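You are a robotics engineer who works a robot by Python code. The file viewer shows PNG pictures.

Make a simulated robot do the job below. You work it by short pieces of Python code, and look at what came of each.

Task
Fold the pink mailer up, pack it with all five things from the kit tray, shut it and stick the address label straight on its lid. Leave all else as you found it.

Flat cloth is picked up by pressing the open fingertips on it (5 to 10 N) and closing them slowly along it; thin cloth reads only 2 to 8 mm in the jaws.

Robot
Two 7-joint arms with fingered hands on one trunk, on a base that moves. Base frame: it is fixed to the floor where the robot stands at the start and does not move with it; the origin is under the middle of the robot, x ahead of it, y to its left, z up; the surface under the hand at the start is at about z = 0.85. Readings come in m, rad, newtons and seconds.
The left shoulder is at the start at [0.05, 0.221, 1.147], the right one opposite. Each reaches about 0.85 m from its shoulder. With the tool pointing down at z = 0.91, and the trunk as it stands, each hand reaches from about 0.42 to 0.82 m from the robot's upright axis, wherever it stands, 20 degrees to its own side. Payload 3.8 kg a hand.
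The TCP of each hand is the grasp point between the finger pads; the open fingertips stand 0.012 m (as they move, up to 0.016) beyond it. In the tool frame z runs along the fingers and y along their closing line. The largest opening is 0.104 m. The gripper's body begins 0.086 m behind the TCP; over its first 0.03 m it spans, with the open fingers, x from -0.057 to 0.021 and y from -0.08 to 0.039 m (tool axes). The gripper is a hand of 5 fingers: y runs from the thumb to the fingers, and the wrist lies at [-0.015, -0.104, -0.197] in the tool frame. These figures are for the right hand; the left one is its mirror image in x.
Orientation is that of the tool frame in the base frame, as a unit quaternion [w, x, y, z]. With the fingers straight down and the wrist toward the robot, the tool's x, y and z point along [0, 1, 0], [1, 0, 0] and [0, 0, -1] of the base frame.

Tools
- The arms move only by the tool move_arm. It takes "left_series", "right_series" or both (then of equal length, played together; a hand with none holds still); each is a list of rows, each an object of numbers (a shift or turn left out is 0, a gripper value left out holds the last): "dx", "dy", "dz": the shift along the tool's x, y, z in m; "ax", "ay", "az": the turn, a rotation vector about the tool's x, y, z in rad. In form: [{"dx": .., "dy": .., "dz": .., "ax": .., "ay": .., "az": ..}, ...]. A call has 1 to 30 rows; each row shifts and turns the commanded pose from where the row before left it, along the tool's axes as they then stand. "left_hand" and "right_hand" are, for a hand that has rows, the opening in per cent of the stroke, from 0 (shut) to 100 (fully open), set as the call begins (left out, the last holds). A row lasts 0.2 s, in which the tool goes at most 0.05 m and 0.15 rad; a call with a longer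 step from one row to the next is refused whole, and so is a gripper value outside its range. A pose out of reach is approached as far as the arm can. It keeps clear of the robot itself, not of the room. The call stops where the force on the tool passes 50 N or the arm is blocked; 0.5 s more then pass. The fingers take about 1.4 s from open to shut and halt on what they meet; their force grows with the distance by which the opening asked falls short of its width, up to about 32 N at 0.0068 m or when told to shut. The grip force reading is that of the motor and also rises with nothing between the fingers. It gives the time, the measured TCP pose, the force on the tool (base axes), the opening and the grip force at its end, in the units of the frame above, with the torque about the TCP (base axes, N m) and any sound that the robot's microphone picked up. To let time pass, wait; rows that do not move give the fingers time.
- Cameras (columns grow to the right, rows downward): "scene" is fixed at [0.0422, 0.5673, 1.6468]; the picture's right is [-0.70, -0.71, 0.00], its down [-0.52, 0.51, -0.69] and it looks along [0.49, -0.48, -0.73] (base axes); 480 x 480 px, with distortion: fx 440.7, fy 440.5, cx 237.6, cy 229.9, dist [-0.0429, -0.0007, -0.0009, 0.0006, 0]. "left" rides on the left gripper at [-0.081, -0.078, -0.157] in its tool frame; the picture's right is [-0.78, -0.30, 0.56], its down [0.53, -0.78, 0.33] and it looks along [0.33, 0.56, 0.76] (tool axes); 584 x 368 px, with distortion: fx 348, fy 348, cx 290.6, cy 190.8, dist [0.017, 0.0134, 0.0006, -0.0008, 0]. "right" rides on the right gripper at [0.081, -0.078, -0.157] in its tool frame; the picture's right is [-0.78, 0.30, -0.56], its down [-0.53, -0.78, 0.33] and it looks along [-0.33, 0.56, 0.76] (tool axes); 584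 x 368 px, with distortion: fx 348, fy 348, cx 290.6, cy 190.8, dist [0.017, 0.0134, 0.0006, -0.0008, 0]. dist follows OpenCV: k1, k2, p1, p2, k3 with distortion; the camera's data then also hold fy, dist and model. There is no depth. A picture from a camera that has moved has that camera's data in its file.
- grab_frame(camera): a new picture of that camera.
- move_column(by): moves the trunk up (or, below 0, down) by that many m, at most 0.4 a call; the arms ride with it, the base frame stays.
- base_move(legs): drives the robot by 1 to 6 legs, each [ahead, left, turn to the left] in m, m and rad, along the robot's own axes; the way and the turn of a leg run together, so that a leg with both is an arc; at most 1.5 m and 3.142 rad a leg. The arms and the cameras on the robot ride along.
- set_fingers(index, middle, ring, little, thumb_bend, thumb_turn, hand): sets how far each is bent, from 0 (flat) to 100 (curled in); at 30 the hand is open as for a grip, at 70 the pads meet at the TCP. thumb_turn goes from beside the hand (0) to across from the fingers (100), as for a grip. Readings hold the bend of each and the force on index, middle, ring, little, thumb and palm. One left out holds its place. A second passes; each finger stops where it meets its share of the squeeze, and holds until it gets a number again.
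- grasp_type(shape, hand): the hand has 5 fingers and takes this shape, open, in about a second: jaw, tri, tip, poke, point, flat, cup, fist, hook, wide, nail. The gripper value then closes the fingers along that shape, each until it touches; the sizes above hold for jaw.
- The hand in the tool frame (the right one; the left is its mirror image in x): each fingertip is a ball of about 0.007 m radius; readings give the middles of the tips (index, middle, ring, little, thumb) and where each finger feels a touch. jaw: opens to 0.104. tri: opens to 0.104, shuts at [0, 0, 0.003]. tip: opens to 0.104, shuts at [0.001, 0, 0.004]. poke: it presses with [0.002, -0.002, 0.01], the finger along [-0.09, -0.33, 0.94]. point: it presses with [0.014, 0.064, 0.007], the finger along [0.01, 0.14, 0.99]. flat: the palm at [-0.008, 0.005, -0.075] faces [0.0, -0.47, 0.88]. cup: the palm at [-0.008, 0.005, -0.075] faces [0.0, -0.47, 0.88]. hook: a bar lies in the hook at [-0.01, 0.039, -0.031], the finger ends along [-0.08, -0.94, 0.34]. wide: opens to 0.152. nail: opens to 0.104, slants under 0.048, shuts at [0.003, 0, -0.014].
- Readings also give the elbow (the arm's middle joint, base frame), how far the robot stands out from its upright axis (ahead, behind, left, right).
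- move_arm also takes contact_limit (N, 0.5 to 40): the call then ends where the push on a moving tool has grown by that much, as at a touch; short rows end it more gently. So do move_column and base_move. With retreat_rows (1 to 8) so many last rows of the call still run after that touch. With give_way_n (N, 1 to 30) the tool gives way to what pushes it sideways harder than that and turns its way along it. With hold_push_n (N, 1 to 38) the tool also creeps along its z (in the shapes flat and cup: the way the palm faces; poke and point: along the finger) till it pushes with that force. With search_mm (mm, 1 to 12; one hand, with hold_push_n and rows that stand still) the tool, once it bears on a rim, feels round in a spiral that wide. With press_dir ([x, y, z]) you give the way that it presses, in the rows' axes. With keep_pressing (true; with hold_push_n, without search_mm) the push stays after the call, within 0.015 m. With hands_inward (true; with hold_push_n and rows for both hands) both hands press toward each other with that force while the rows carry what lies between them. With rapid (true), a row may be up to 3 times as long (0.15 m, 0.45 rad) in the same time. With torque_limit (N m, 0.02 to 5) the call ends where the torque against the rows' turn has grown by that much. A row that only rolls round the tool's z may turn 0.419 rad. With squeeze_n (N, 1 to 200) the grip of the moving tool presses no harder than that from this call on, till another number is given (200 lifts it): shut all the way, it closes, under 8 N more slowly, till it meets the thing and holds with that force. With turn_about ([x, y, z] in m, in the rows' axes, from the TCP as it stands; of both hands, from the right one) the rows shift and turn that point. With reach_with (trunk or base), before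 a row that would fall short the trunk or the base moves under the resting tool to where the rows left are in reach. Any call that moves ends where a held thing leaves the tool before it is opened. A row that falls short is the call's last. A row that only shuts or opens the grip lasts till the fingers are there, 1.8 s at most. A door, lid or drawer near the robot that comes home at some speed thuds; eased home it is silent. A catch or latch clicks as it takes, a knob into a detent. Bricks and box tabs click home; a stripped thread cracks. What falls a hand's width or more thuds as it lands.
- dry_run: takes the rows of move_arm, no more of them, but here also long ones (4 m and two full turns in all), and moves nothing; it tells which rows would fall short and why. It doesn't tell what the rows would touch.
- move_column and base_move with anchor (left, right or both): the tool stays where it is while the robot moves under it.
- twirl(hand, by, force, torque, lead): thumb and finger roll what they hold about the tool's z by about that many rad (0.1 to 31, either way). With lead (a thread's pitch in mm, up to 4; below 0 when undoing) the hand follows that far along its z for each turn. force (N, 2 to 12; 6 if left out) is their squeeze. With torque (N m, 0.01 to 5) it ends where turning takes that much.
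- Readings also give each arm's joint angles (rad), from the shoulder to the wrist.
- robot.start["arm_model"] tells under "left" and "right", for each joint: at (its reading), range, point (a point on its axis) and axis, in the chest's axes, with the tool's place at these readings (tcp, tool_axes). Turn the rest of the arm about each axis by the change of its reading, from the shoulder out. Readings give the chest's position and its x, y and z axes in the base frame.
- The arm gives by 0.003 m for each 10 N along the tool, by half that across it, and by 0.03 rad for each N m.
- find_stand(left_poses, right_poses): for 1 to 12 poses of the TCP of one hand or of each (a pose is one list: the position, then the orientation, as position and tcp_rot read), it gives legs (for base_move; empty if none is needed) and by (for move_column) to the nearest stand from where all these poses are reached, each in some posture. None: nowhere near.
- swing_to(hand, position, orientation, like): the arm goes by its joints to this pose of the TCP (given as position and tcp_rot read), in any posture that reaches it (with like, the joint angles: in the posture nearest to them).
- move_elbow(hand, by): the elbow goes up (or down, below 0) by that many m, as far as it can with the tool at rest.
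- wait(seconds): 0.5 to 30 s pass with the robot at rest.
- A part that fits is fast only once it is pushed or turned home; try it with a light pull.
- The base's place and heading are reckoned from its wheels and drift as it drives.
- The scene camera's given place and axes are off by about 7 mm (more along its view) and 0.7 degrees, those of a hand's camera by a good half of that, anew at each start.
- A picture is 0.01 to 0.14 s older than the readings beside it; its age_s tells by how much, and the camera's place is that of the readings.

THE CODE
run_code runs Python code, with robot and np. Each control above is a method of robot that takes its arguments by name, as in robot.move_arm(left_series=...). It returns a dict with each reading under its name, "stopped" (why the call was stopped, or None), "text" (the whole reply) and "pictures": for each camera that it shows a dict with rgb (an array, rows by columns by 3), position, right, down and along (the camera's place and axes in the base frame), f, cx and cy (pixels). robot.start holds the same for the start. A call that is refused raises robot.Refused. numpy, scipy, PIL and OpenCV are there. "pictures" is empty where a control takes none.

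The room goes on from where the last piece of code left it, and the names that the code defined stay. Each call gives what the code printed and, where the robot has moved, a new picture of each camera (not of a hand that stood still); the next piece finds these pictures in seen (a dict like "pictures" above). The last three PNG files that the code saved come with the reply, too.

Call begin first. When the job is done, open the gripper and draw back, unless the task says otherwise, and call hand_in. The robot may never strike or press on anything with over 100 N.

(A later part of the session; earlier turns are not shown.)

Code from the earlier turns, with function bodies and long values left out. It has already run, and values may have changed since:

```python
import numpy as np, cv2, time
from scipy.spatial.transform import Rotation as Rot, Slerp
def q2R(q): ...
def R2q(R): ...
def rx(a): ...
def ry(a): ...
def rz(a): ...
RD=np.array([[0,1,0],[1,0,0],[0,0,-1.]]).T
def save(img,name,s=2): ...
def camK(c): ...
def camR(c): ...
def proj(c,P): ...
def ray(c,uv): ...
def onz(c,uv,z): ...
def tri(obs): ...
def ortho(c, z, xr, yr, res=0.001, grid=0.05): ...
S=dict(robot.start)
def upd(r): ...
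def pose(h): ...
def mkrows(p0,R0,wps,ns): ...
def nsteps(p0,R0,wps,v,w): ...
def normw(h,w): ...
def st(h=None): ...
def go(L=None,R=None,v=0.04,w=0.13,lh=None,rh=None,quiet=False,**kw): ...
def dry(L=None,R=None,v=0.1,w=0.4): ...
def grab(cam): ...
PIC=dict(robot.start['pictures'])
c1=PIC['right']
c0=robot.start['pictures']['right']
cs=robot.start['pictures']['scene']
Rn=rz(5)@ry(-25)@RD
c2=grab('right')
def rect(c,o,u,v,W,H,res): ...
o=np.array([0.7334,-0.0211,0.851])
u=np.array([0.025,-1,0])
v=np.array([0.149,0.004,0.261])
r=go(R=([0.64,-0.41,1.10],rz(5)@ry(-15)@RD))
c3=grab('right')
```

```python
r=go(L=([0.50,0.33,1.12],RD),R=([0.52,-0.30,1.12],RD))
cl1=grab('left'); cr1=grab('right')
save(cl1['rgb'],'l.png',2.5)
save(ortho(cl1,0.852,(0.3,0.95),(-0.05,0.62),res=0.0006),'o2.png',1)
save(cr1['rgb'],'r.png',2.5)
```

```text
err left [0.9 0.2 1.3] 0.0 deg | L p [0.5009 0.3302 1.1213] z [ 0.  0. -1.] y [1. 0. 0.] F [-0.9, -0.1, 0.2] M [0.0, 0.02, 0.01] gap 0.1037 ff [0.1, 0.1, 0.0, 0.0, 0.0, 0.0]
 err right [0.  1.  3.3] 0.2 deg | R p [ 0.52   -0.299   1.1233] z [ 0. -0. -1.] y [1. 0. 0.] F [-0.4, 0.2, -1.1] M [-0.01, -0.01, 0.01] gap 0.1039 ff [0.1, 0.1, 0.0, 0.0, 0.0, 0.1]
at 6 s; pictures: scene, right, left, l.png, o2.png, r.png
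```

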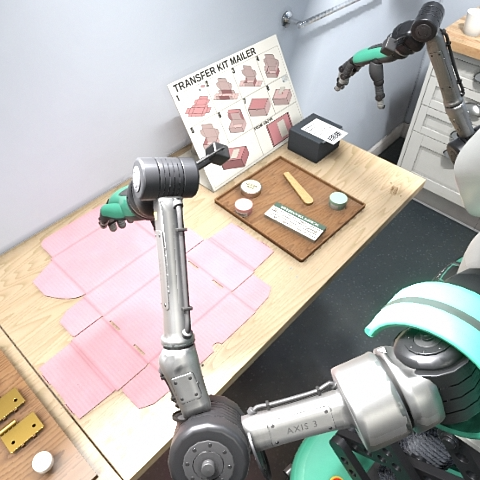

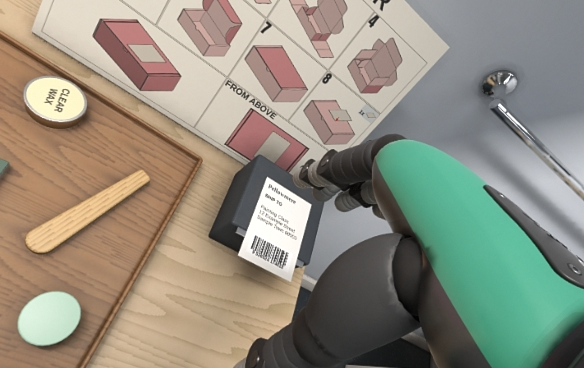

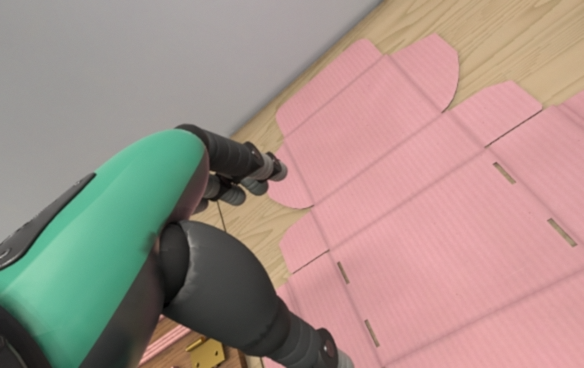

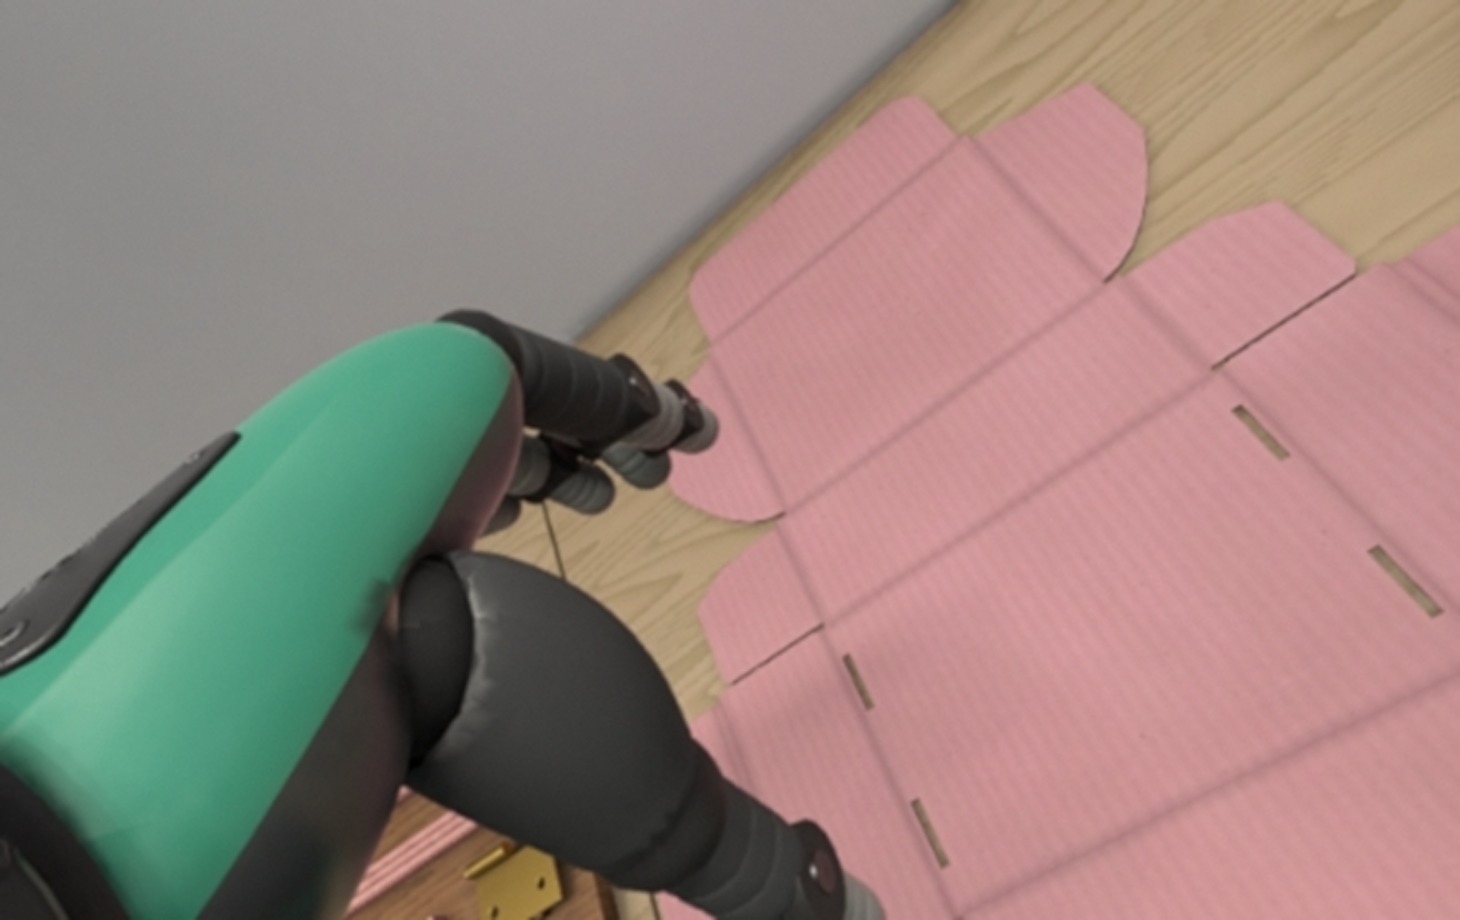

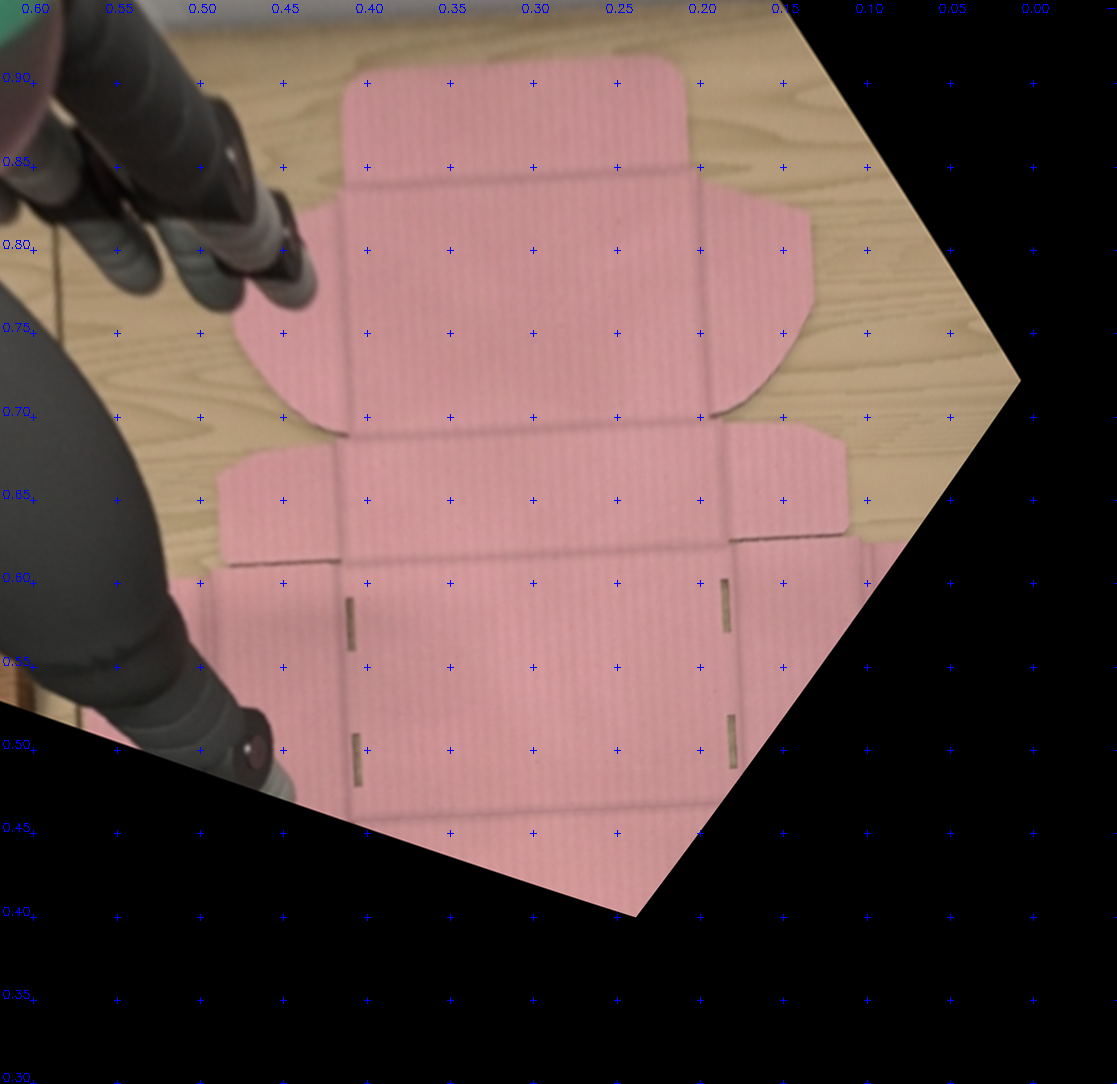

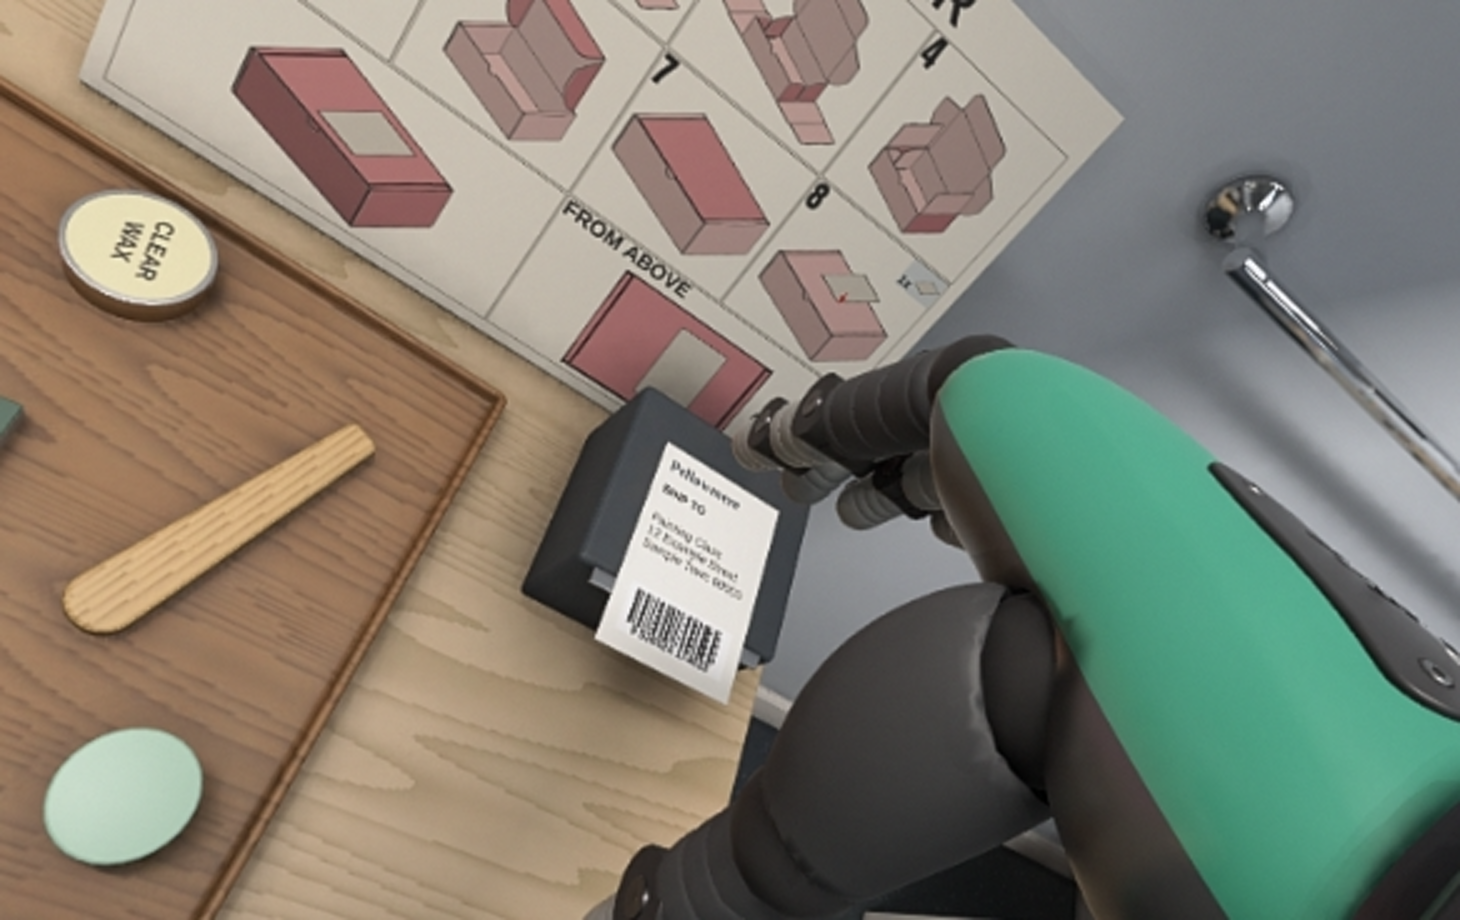

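```python
r=upd(robot.wait(seconds=1.0)); st()
lib3=r'''
from scipy.optimize import least_squares
AM=robot.start['arm_model']
def chest():
    return np.array(S['chest position']), np.array(S['chest axes']).T
def fk_c(h,q,allj=False):
    m=AM[h]; R=np.eye(3); t=np.zeros(3); J=[]
    for i in range(7):
        a=np.array(m['axis'][i]); a=a/np.linalg.norm(a); p=np.array(m['point'][i])
        J.append((R@p+t,R@a))
        Ri=Rot.from_rotvec(a*(q[i]-m['at'][i])).as_matrix()
        t=R@(p-Ri@p)+t; R=R@Ri
    out=(R@np.array(m['tcp'])+t, R@np.array(m['tool_axes']).T)
    return out+(J,) if allj else out
def fk(h,q,ch=None,allj=False):
    cp,cR=ch or chest(); o=fk_c(h,q,allj)
    if allj: return cp+cR@o[0],cR@o[1],[(cp+cR@p,cR@a) for p,a in o[2]]
    return cp+cR@o[0],cR@o[1]
def ik(h,p,R,q0=None,ch=None,margin=0.03,wq=0.002,it=80):
    rg=np.array(AM[h]['range']); lo,hi=rg[:,0]+margin,rg[:,1]-margin
    q=np.clip(np.array(S[h+'_joint angles'] if q0 is None else q0,float),lo,hi); p=np.array(p)
    for k in range(it):
        pp,RR,J=fk(h,q,ch,True)
        e=np.r_[p-pp,0.2*Rot.from_matrix(R@RR.T).as_rotvec()]
        if np.linalg.norm(e)<2e-4: break
        Jm=np.array([np.r_[np.cross(a,pp-o),0.2*a] for o,a in J]).T
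        free=np.ones(7,bool)
        for _ in range(3):
            Jf=Jm*free; dq=Jf.T@np.linalg.solve(Jf@Jf.T+1e-4*np.eye(6),e)
            bad=((q<=lo+1e-9)&(dq<0))|((q>=hi-1e-9)&(dq>0))
            if not bad.any(): break
            free&=~bad
        s=min(1,0.3/(np.abs(dq).max()+1e-9)); q=np.clip(q+s*dq,lo,hi)
    return q,np.linalg.norm(e[:3]),np.degrees(np.linalg.norm(e[3:])/0.2)
'''
open('lib3.py','w').write(lib3); exec(lib3)
for h in ['left','right']:
    p,R,J=fk(h,S[h+'_joint angles'],allj=True); print(p,pose(h)[0],Rot.from_matrix(R.T@pose(h)[1]).as_rotvec())
    for o,a in J: print('   ',o,a, R.T@(o-p), R.T@a)
print(onz(PIC['scene'],[(292,470),(310,430),(330,410)],0.3))
print(r['text'])
```

```text
L p [0.5008 0.3304 1.1213] z [ 0.  0. -1.] y [1. 0. 0.] F [0.3, 0.4, 0.8] M [0.0, 0.02, 0.02] gap 0.1037 ff [0.1, 0.0, 0.0, 0.0, 0.0, 0.0]
R p [ 0.5199 -0.2991  1.1233] z [ 0. -0. -1.] y [1. 0. 0.] F [-0.8, 0.3, 0.1] M [0.03, 0.0, 0.0] gap 0.1039 ff [0.0, 0.0, 0.1, 0.1, 0.0, 0.1]
[0.5002 0.3317 1.1212] [0.5008 0.3304 1.1213] [-0.0007 -0.0015  0.0021]
    [0.0502 0.1521 1.147 ] [ 0. -1.  0.] [-0.1786 -0.4503 -0.0257] [-1.     -0.0021 -0.0014]
    [0.0502 0.2211 1.147 ] [0.5486 0.     0.8361] [-0.1096 -0.4502 -0.0256] [ 0.0001  0.5479 -0.8364]
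    [0.0885 0.2959 1.122 ] [-0.4354 -0.8537  0.2857] [-0.0349 -0.4118 -0.0005] [-0.8523 -0.4374 -0.2866]
    [0.1991 0.4659 1.0833] [ 0.5233 -0.4983 -0.6912] [ 0.1348 -0.3007  0.0384] [-0.5004  0.5227  0.6901]
    [0.2753 0.4427 1.1577] [-0.5405  0.4329 -0.7213] [ 0.1115 -0.2246 -0.0362] [ 0.433  -0.5391  0.7223]
    [0.3958 0.3461 1.3186] [-0.3556 -0.8947 -0.2704] [ 0.015  -0.1044 -0.1972] [-0.8943 -0.3573  0.2693]
    [0.4289 0.3462 1.2747] [-0.6013 -0.0024  0.799 ] [ 0.0149 -0.0713 -0.1533] [ 0.0001 -0.6018 -0.7985]
[ 0.5195 -0.3002  1.1233] [ 0.5199 -0.2991  1.1233] [-0.0014 -0.0015 -0.0016]
    [ 0.0502 -0.1521  1.147 ] [ 0. -1.  0.] [ 0.1473 -0.4695 -0.0232] [-1.      0.0016  0.0013]
    [ 0.0502 -0.2211  1.147 ] [-0.5461  0.     -0.8377] [ 0.0783 -0.4694 -0.0231] [ 0.0003 -0.5448  0.8384]
    [ 0.106  -0.2782  1.1108] [ 0.6358 -0.6511 -0.4145] [ 0.0214 -0.4135  0.0131] [-0.6496  0.6374  0.4144]
    [ 0.2548 -0.407   1.0484] [-0.4324 -0.7453  0.5074] [-0.1071 -0.2644  0.0754] [-0.7467 -0.4319 -0.5057]
    [ 0.3222 -0.3891  1.1321] [0.4171 0.3335 0.8454] [-0.0893 -0.1971 -0.0084] [ 0.333   0.4153 -0.8464]
    [ 0.4153 -0.3147  1.3207] [ 0.2929 -0.9299  0.2224] [-0.015  -0.1044 -0.1972] [-0.9298  0.294  -0.2215]
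    [ 0.4482 -0.3149  1.2767] [ 0.6006 -0.002  -0.7995] [-0.015  -0.0714 -0.1533] [0.     0.6017 0.7986]
[[0.1854 0.2139 0.3   ]
 [0.2203 0.0925 0.3   ]
 [0.2154 0.0026 0.3   ]]
time: 7.0
left_position: [0.5008, 0.3304, 1.1213]
left_tcp_rot: [0.0, 0.707, 0.707, 0.0]
left_wrist_force: [0.3, 0.4, 0.8]
left_mean force: [-0.03, -0.37, 0.06]
left_moment: [0.0, 0.02, 0.02]
left_finger_gap: 0.1037
left_finger_force: 0.0
left_shape: jaw
left_bend: [30.0, 30.0, 30.0, 30.0, 30.0, 97.0]
left_finger forces: [0.1, 0.0, 0.0, 0.0, 0.0, 0.0]
left_fingertips: [[-0.0057, 0.0575, 0.0027], [0.0112, 0.059, 0.0039], [0.028, 0.0602, 0.0002], [0.0435, 0.0575, -0.0194], [-0.0002, -0.0586, 0.0018]]
left_joint angles: [1.131, 1.023, -0.295, 1.918, 1.108, -1.826, 0.464]
left_elbow: [0.1976, 0.4658, 1.0814]
right_position: [0.5199, -0.2991, 1.1233]
right_tcp_rot: [0.001, 0.707, 0.707, -0.001]
right_wrist_force: [-0.8, 0.3, 0.1]
right_mean force: [0.09, -0.23, 0.02]
right_moment: [0.03, 0.0, 0.0]
right_finger_gap: 0.1039
right_finger_force: 0.1
right_shape: jaw
right_bend: [30.0, 30.0, 30.0, 30.0, 30.0, 97.0]
right_finger forces: [0.0, 0.0, 0.1, 0.1, 0.0, 0.1]
right_fingertips: [[0.0057, 0.0571, 0.0033], [-0.0108, 0.0591, 0.0039], [-0.0289, 0.0591, 0.0012], [-0.0429, 0.0572, -0.0188], [-0.0003, -0.059, 0.0022]]
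right_joint angles: [1.134, 0.709, -0.19, 1.878, 0.824, -2.011, 0.377]
right_elbow: [0.2573, -0.4082, 1.0463]
trunk travel left (down, up): [-0.225, 0.231]
robot x, y, heading: [0.0014, 0.0004, 0.005]
stands out: [0.596, 0.317, 0.544, 0.483]
chest position: [0.011, 0.0, 1.1524]
chest axes: [[0.99, 0.0, -0.1407], [0.0, 1.0, 0.0], [0.1407, 0.0, 0.99]]
at 7 s; pictures: scene
```

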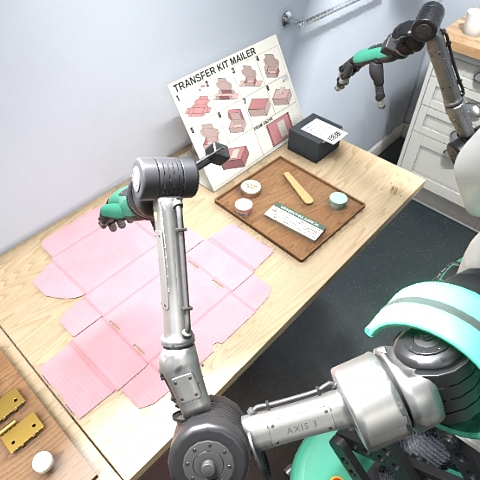

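```python
lib4=r'''
def resync(h=None):
    for hh in ([h] if h else ['left','right']): CMD[hh]=pose(hh)
def normw(h,w):
    p,R=CMD[h]; out=[]
    if isinstance(w,tuple): w=[w]
    for a,b in w:
        p=p if a is None else np.array(a,float); R=R if b is None else b
        out.append((p,R))
    return out
def st(h=None):
    for hh in ([h] if h else ['left','right']):
        p,R=pose(hh)
        print(hh[0].upper(),'p',p,'z',R[:,2].round(2),'y',R[:,1].round(2),'F',S[hh+'_wrist_force'],'gap',S[hh+'_finger_gap'],'ff',S[hh+'_finger forces'])
def snd(r):
    for l in r['text'].split('\n'):
        if any(k in l.lower() for k in ['sound','heard','click','thud','short','slip','left the']): print('  >>',l)
def go(L=None,R=None,v=0.04,w=0.13,lh=None,rh=None,quiet=False,**kw):
    W={}
    if L is not None: W['left']=normw('left',L)
    if R is not None: W['right']=normw('right',R)
    N=[nsteps(*CMD[h],W[h],v,w) for h in W]
    ns=[max(x) for x in zip(*N)]
    rows={h:mkrows(*CMD[h],W[h],ns) for h in W}
    n=sum(ns); k=int(np.ceil(n/30)); m=int(np.ceil(n/k))
    for i in range(0,n,m):
        a={h+'_series':rows[h][i:i+m] for h in W}
        if i==0:
            if lh is not None: a['left_hand']=lh
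            if rh is not None: a['right_hand']=rh
        r=upd(robot.move_arm(**a,**kw)); snd(r)
        if r['stopped']:
            print('STOPPED:',r['stopped']); break
    for h in W:
        p,Rm=pose(h); e=p-W[h][-1][0]; ea=np.degrees(np.linalg.norm(Rot.from_matrix(Rm.T@W[h][-1][1]).as_rotvec()))
        if not quiet or np.linalg.norm(e)>0.004 or ea>2: 
            print(' err',(e*1000).round(1),'%.1f deg'%ea,end=' | '); st(h)
        if r['stopped'] or 'hold_push_n' in kw or 'give_way_n' in kw or np.linalg.norm(e)>0.012 or ea>5: CMD[h]=pose(h)
        else: CMD[h]=W[h][-1]
    return r
def dry(L=None,R=None,v=0.1,w=0.4):
    W={}
    if L is not None: W['left']=normw('left',L)
    if R is not None: W['right']=normw('right',R)
    N=[nsteps(*CMD[h],W[h],v,w) for h in W]
    ns=[max(x) for x in zip(*N)]
    r=robot.dry_run(**{h+'_series':mkrows(*CMD[h],W[h],ns) for h in W})
    print(r['text'][:900]); return r
def wait(s=0.5):
    r=upd(robot.wait(seconds=s)); snd(r); return r
def ori(yaw=0,pitch=0,roll=0):
    # yaw about world z, pitch>0 tilts the fingers forward, roll about forward axis
    return rz(yaw)@rx(roll)@ry(-pitch)@RD
'''
open('lib4.py','w').write(lib4); CMD={}; exec(lib4); resync()
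CMD['right']=(np.array([0.5205,-0.3006,1.1209]),RD)
dry(L=([0.25,0.62,1.12],ori(80,5)))
```

```text
every row is in reach
left fingertips at the last pose, as now bent (base frame): [[0.265, 0.676, 1.12], [0.248, 0.68, 1.119], [0.232, 0.684, 1.123], [0.216, 0.682, 1.142], [0.239, 0.562, 1.111]]
at 7 s; pictures: scene
```

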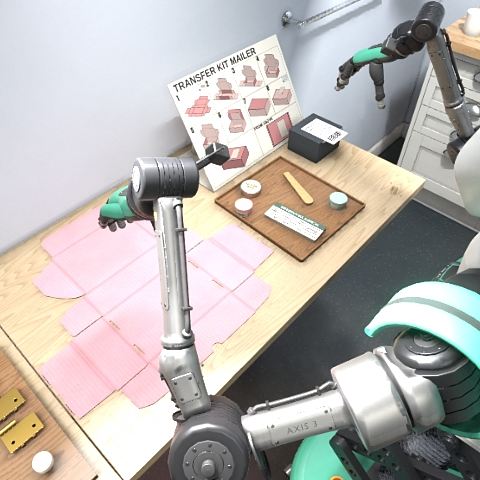

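```python
r=go(L=([0.25,0.66,1.12],ori(80,5)))
cs1=grab('scene')
save(cs1['rgb'],'s.png',3)
save(ortho(cs1,0.852,(0.28,0.95),(-0.05,0.62),res=0.0006),'o2.png',1)
```

```text
err [-3.1  0.3  0.5] 0.3 deg | L p [0.2469 0.6603 1.1205] z [ 0.02  0.09 -1.  ] y [0.17 0.98 0.09] F [-0.8, -1.0, -0.1] gap 0.1037 ff [0.1, 0.1, 0.0, 0.1, 0.0, 0.1]
at 10 s; pictures: scene, left, s.png, o2.png
```

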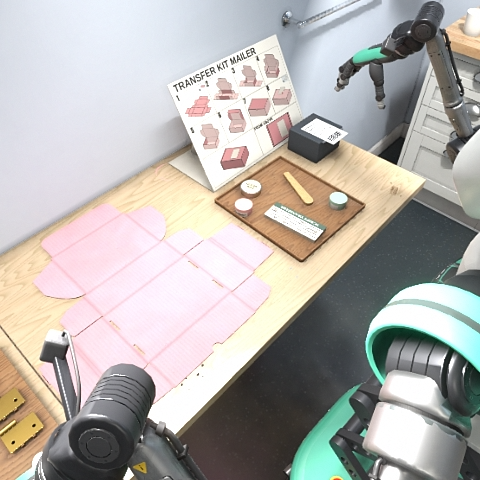

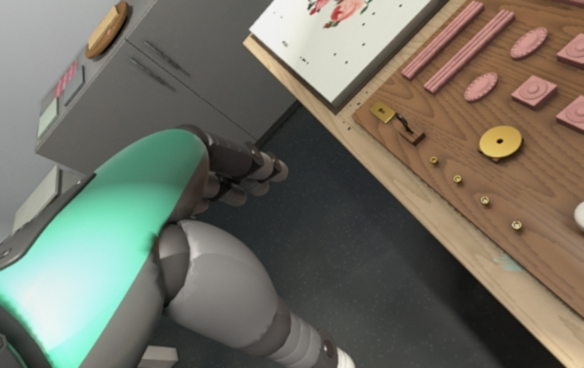

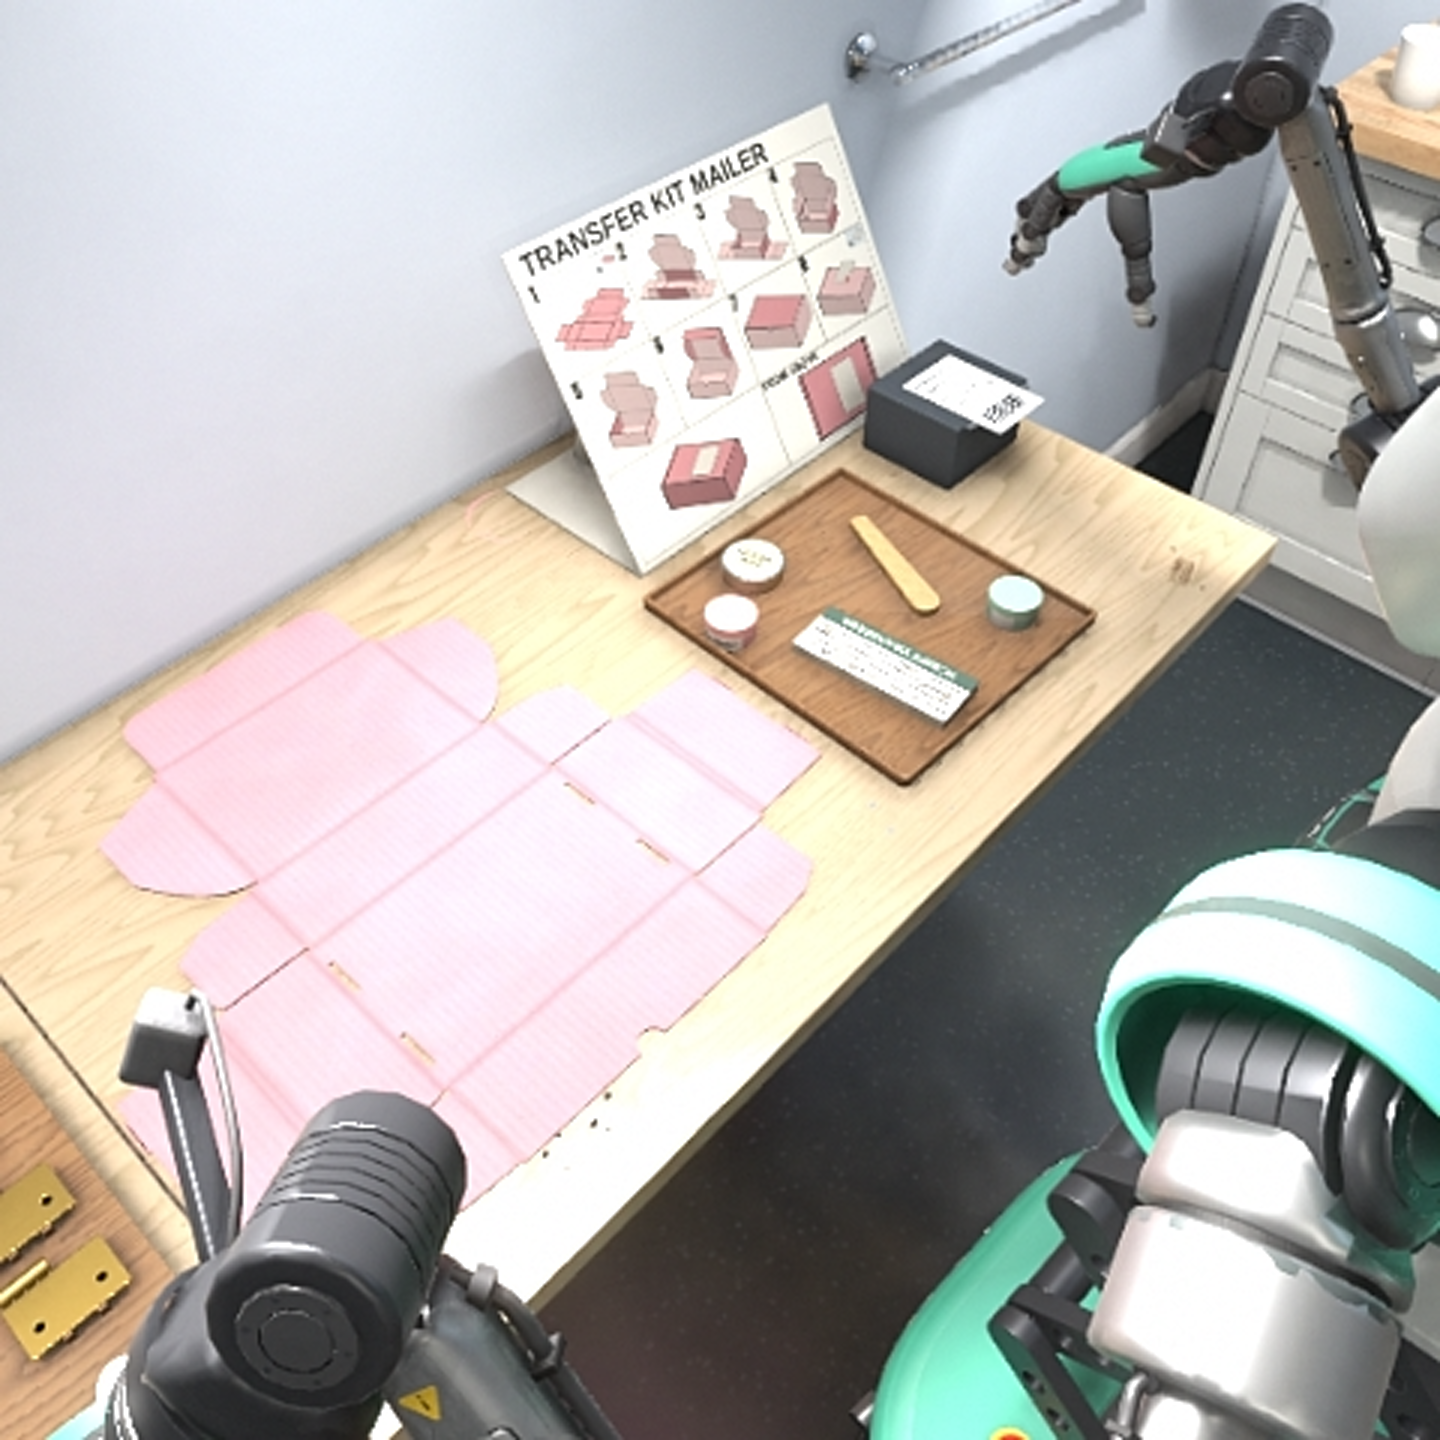

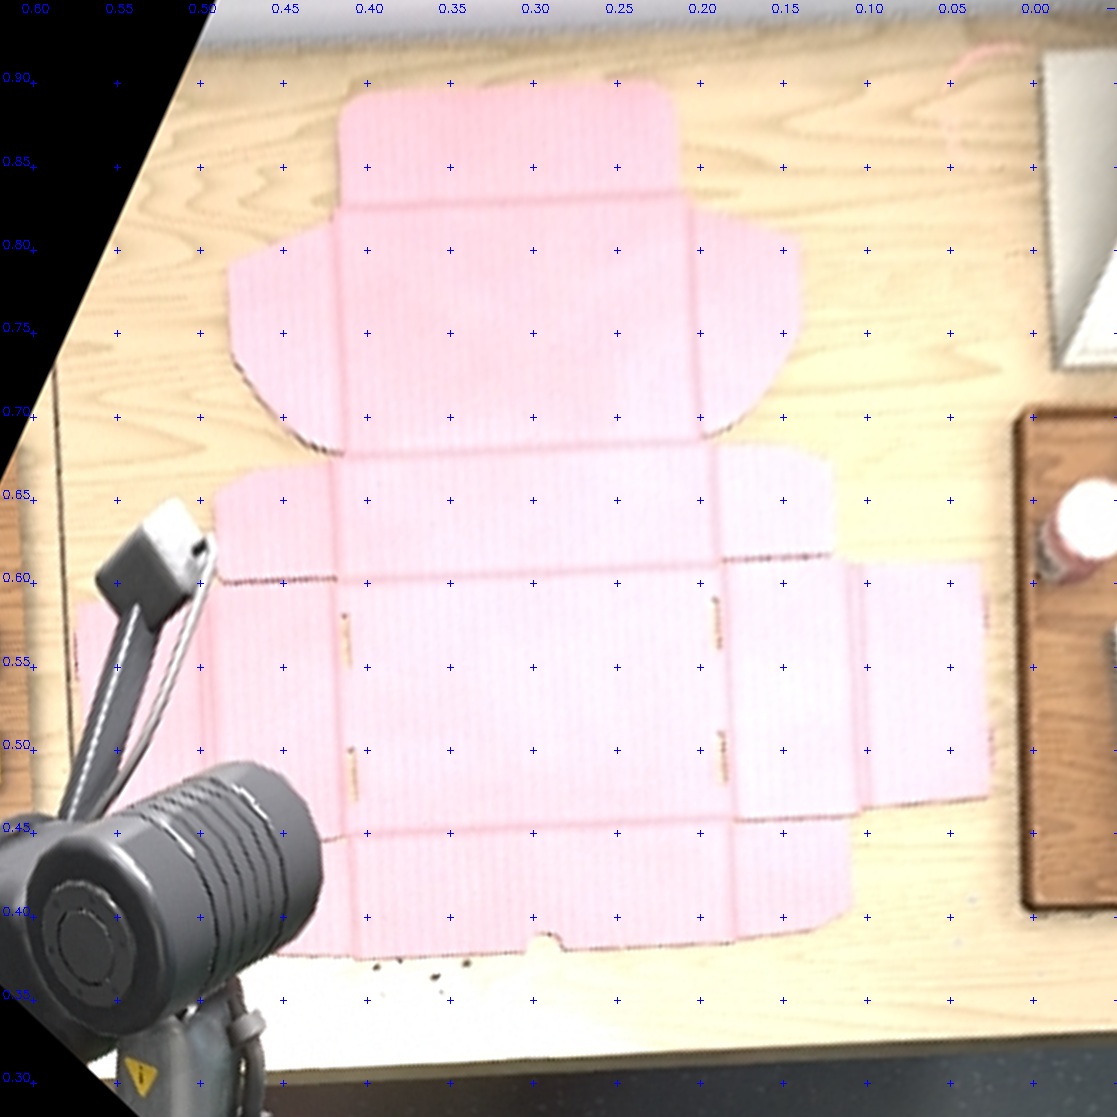

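```python
r=go(L=([0.53,0.28,1.10],ori(0,8)),R=([0.53,-0.28,1.10],ori(0,8)))
r=upd(robot.base_move(legs=[[-0.04,0.275,0.0],[0,0,0.033]])); print(r['text'])
resync()
```

```text
err [-1.3  0.3  0. ] 0.4 deg | L p [0.5287 0.2803 1.1   ] z [ 0.14  0.01 -0.99] y [0.99 0.   0.14] F [0.5, 0.3, -0.6] gap 0.1037 ff [0.0, 0.1, 0.0, 0.1, 0.1, 0.1]
 err [-0.3 -1.2  0.9] 0.5 deg | R p [ 0.5297 -0.2812  1.1009] z [ 0.13 -0.01 -0.99] y [ 0.99 -0.    0.13] F [-0.3, -1.0, -0.6] gap 0.1039 ff [0.1, 0.1, 0.0, 0.0, 0.0, 0.1]
time: 15.5
left_position: [0.4796, 0.5737, 1.0996]
left_tcp_rot: [0.049, 0.692, 0.718, 0.052]
left_wrist_force: [-0.4, -0.1, -0.6]
left_moment: [0.03, 0.02, 0.02]
left_finger_gap: 0.1037
left_finger_force: 0.2
left_shape: jaw
left_bend: [30.0, 30.0, 30.0, 30.0, 30.0, 97.0]
left_finger forces: [0.0, 0.0, 0.0, 0.1, 0.0, 0.0]
left_fingertips: [[-0.0057, 0.0575, 0.0027], [0.0112, 0.059, 0.0039], [0.028, 0.0602, 0.0002], [0.0435, 0.0575, -0.0194], [-0.0002, -0.0586, 0.0018]]
left_joint angles: [-0.66, 1.876, 1.126, 2.03, 1.346, -1.164, 0.813]
left_elbow: [0.0854, 0.7742, 1.2138]
right_position: [0.4991, 0.0131, 1.1017]
right_tcp_rot: [0.048, 0.694, 0.717, 0.046]
right_wrist_force: [0.5, -0.2, 0.5]
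right_moment: [0.05, -0.01, 0.01]
right_finger_gap: 0.1039
right_finger_force: 0.0
right_shape: jaw
right_bend: [30.0, 30.0, 30.0, 30.0, 30.0, 97.0]
right_finger forces: [0.0, 0.0, 0.0, 0.0, 0.0, 0.0]
right_fingertips: [[0.0057, 0.0571, 0.0033], [-0.0108, 0.0591, 0.0039], [-0.0289, 0.0591, 0.0012], [-0.0429, 0.0572, -0.0188], [-0.0003, -0.059, 0.0022]]
right_joint angles: [1.045, 0.881, -0.297, 2.018, 0.892, -1.751, 0.531]
right_elbow: [0.192, -0.1584, 1.0502]
trunk travel left (down, up): [-0.225, 0.231]
robot x, y, heading: [-0.0419, 0.2734, 0.031]
stands out: [0.602, 0.343, 0.563, 0.522]
chest position: [-0.0294, 0.2751, 1.1511]
chest axes: [[0.9894, 0.0336, -0.1412], [-0.0338, 0.9994, 0.0008], [0.1412, 0.004, 0.99]]
at 16 s; pictures: scene, right, left
```

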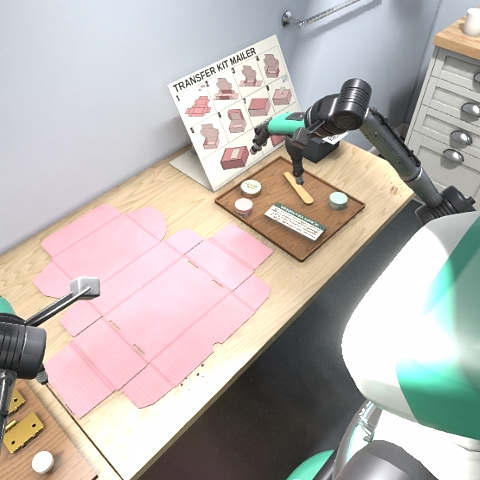

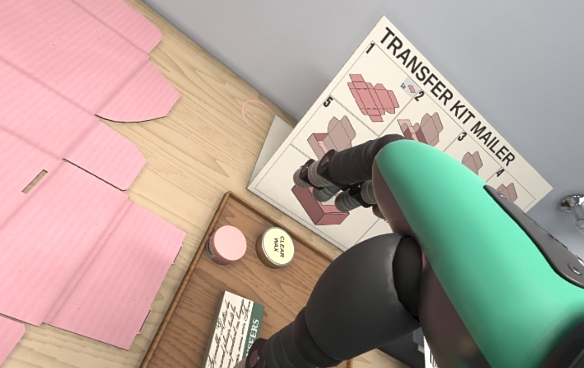

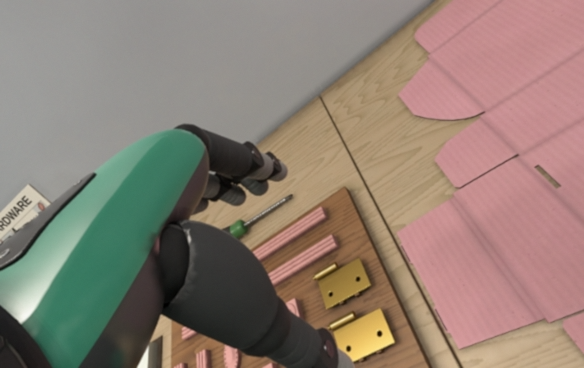

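```python
r=upd(robot.move_elbow(hand='left',by=-0.15)); print(S['left_joint angles'],S['left_elbow'])
resync()
VIEWS=[]
def snap():
    wait(0.5)
    a,b=grab('left'),grab('right')
    for h,c in (('left',a),('right',b)):
        c['hand']=h; c['tcp']=pose(h); VIEWS.append(c)
    return a,b
a,b=snap()
r=go(L=([0.47,0.46,1.10],ori(-15,0)),R=([0.47,0.12,1.10],ori(15,0)))
a,b=snap()
save(np.vstack([a['rgb'],b['rgb']]),'v1.png',2)
r=go(L=([0.44,0.52,0.95],ori(-10,30)),R=([0.45,0.06,0.95],ori(10,30)))
a,b=snap()
save(np.vstack([a['rgb'],b['rgb']]),'v2.png',2)
```

```text
[-1.115, 1.85, 1.634, 2.03, 1.269, -1.281, 0.778] [0.0962, 0.7736, 1.1823]
 err [ 2.4  2.3 -1.8] 0.3 deg | L p [0.4724 0.4623 1.0982] z [-0. -0. -1.] y [ 0.96 -0.26 -0.  ] F [-0.1, -0.4, 0.3] gap 0.1037 ff [0.0, 0.0, 0.0, 0.0, 0.1, 0.1]
 err [ 2.7  1.5 -0.3] 0.3 deg | R p [0.4727 0.1215 1.0997] z [-0.  0. -1.] y [ 0.97  0.25 -0.  ] F [0.7, -0.8, -0.5] gap 0.1039 ff [0.0, 0.1, 0.0, 0.0, 0.0, 0.0]
 err [-1.  -0.8 -1.7] 0.1 deg | L p [0.439  0.5192 0.9483] z [ 0.49 -0.09 -0.87] y [ 0.85 -0.15  0.5 ] F [-0.2, -0.7, -0.1] gap 0.1038 ff [0.0, 0.1, 0.1, 0.0, 0.0, 0.0]
 err [ 2.7 -0.1 -0.4] 0.2 deg | R p [0.4527 0.0599 0.9496] z [ 0.5   0.09 -0.86] y [0.85 0.15 0.5 ] F [0.2, -0.7, -0.2] gap 0.104 ff [0.1, 0.1, 0.0, 0.0, 0.1, 0.1]
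at 22 s; pictures: scene, right, left, v1.png, v2.png
```

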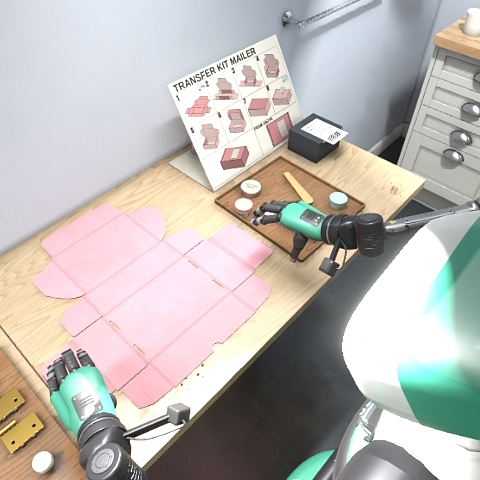

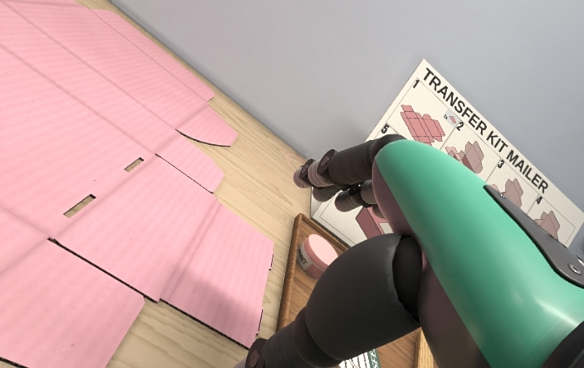

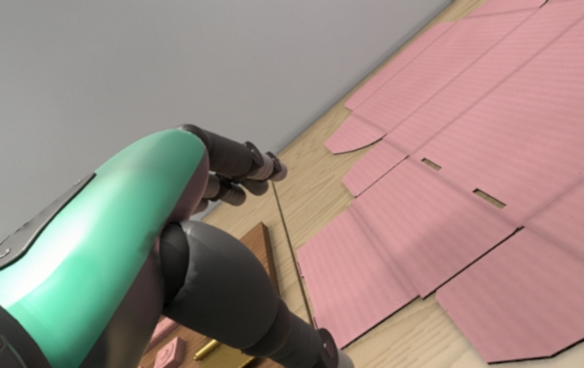

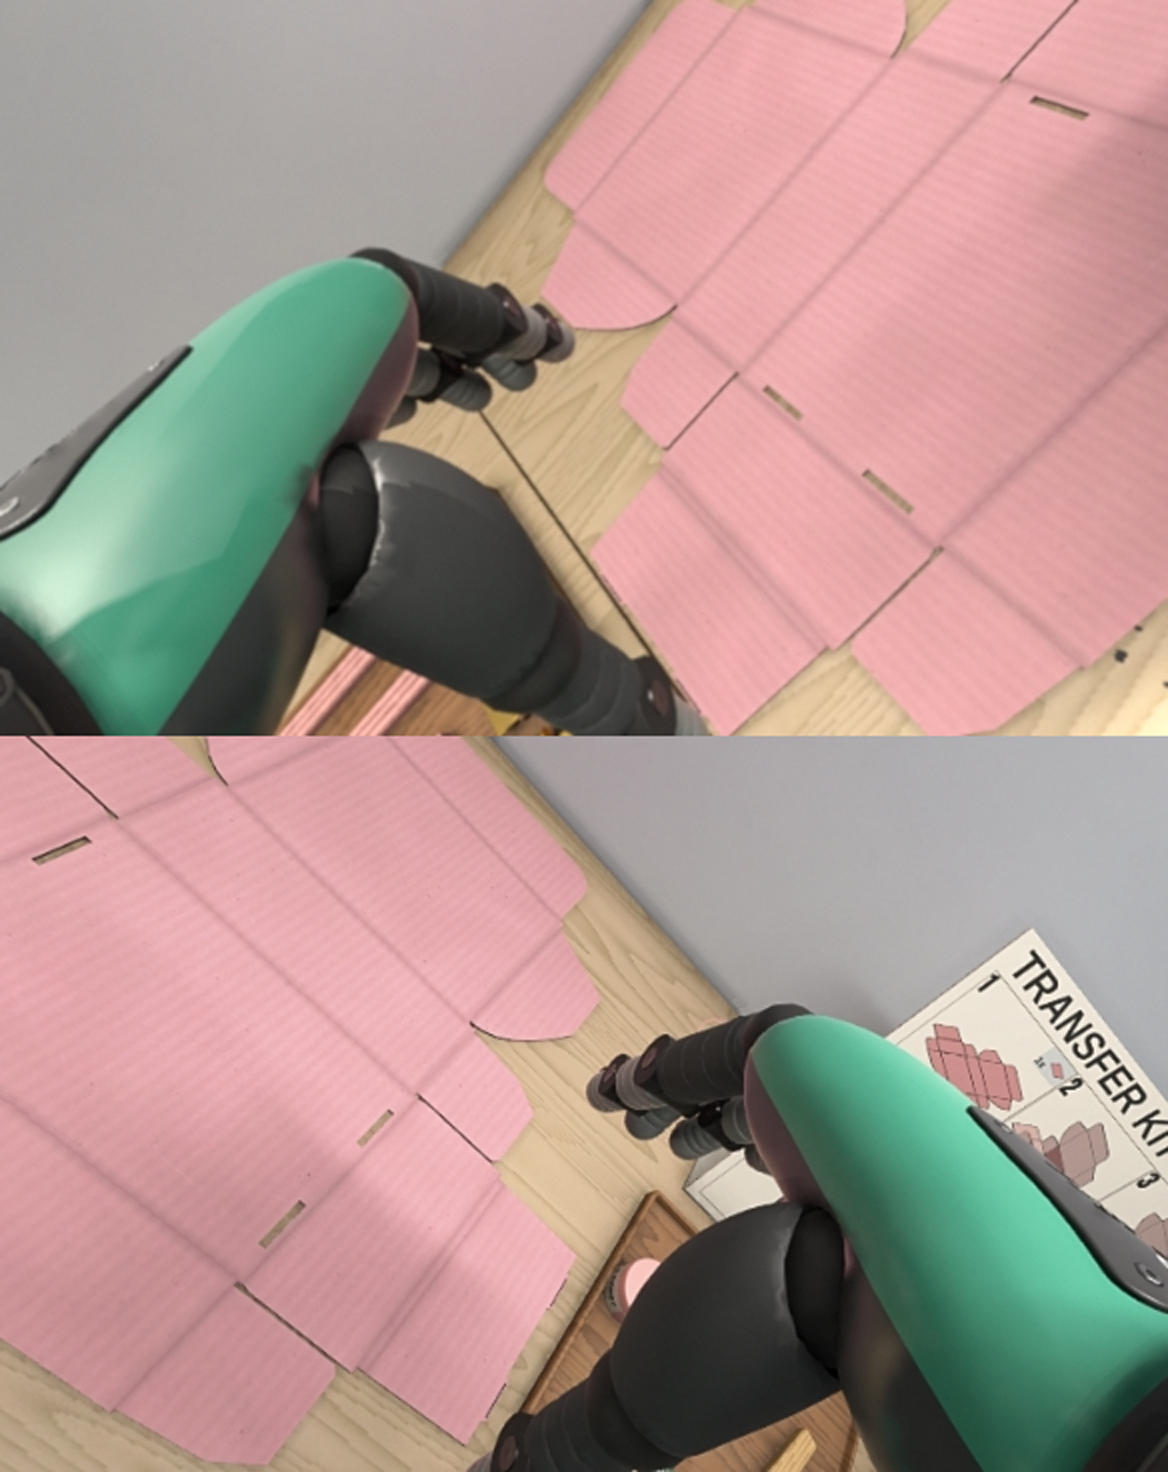

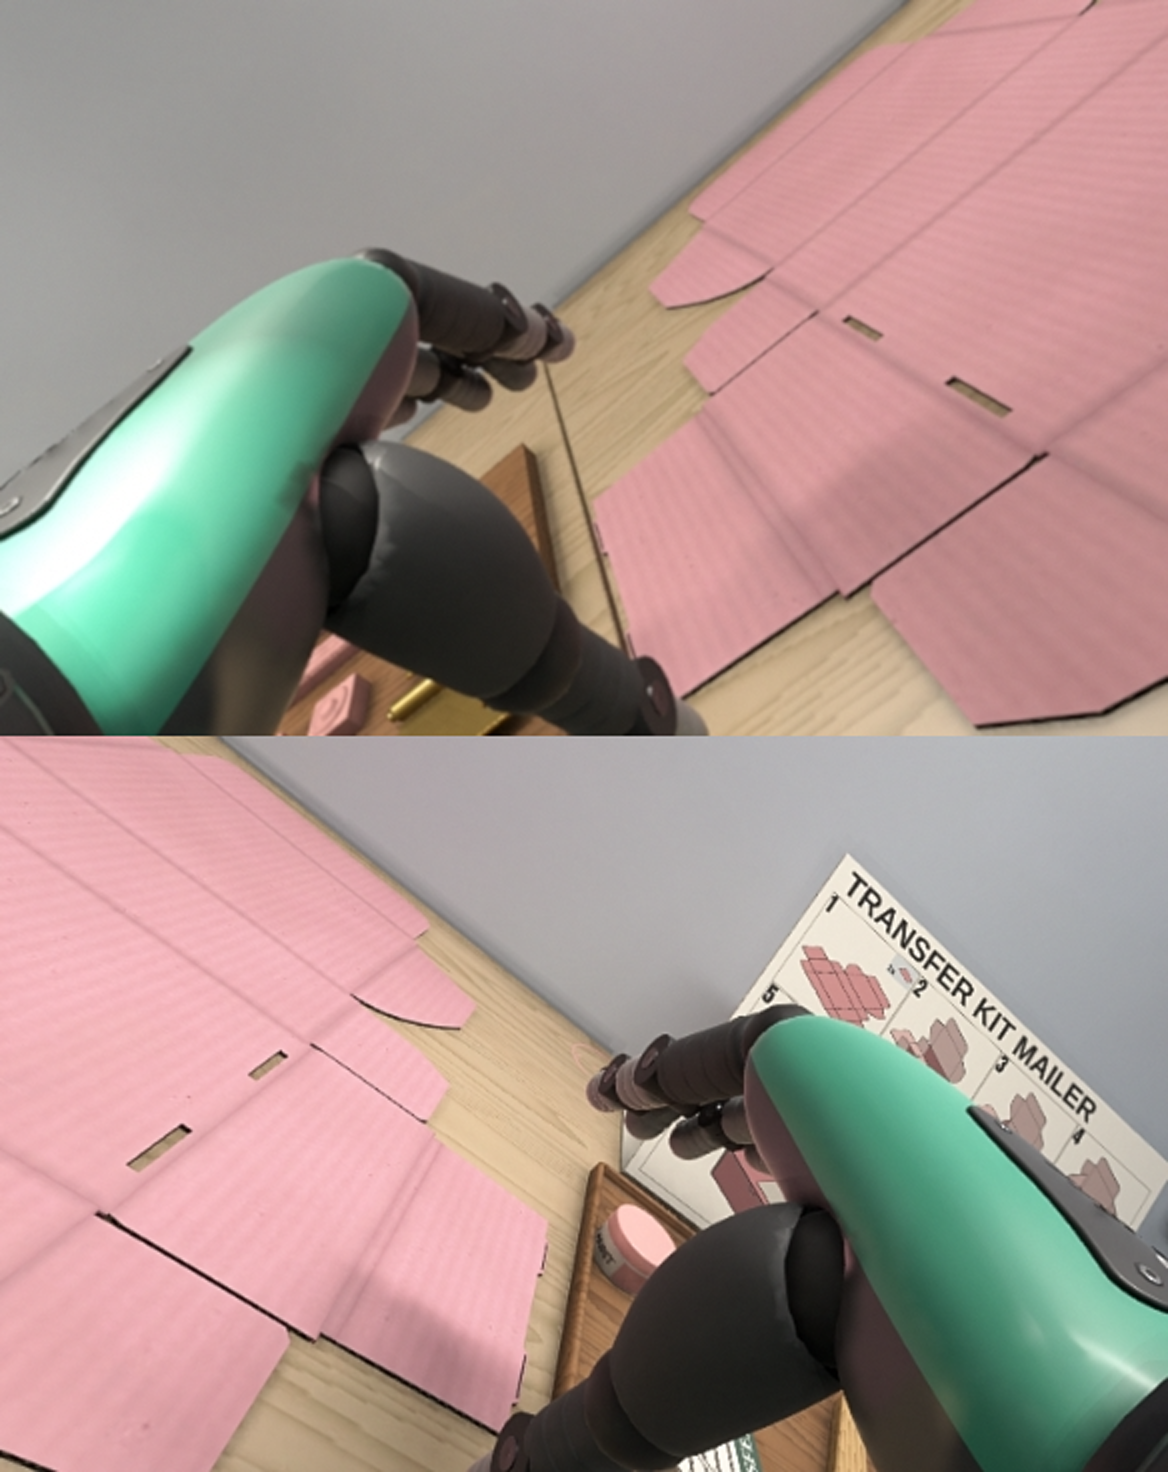

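```python
r=go(L=([0.50,0.44,1.00],ori(-35,10)),R=([0.50,0.14,1.00],ori(35,10)),quiet=True); a,b=snap()
ims=[np.hstack([a['rgb'],b['rgb']])]
r=go(L=([0.52,0.44,1.02],ori(15,-5)),R=([0.52,0.14,1.02],ori(-15,-5)),quiet=True); a,b=snap()
ims.append(np.hstack([a['rgb'],b['rgb']]))
r=go(L=([0.45,0.40,1.15],ori(0,0,-20)),R=([0.45,0.16,1.15],ori(0,0,20)),quiet=True); a,b=snap()
ims.append(np.hstack([a['rgb'],b['rgb']]))
save(np.vstack(ims),'v1.png',1)
print(S['left_joint angles'],S['right_joint angles'])
```

```text
[-0.572, 2.192, 1.15, 1.991, 1.74, -1.038, 1.138] [1.365, 0.764, -0.565, 2.04, 1.182, -1.778, 1.089]
at 29 s; pictures: scene, right, left, v1.png
```

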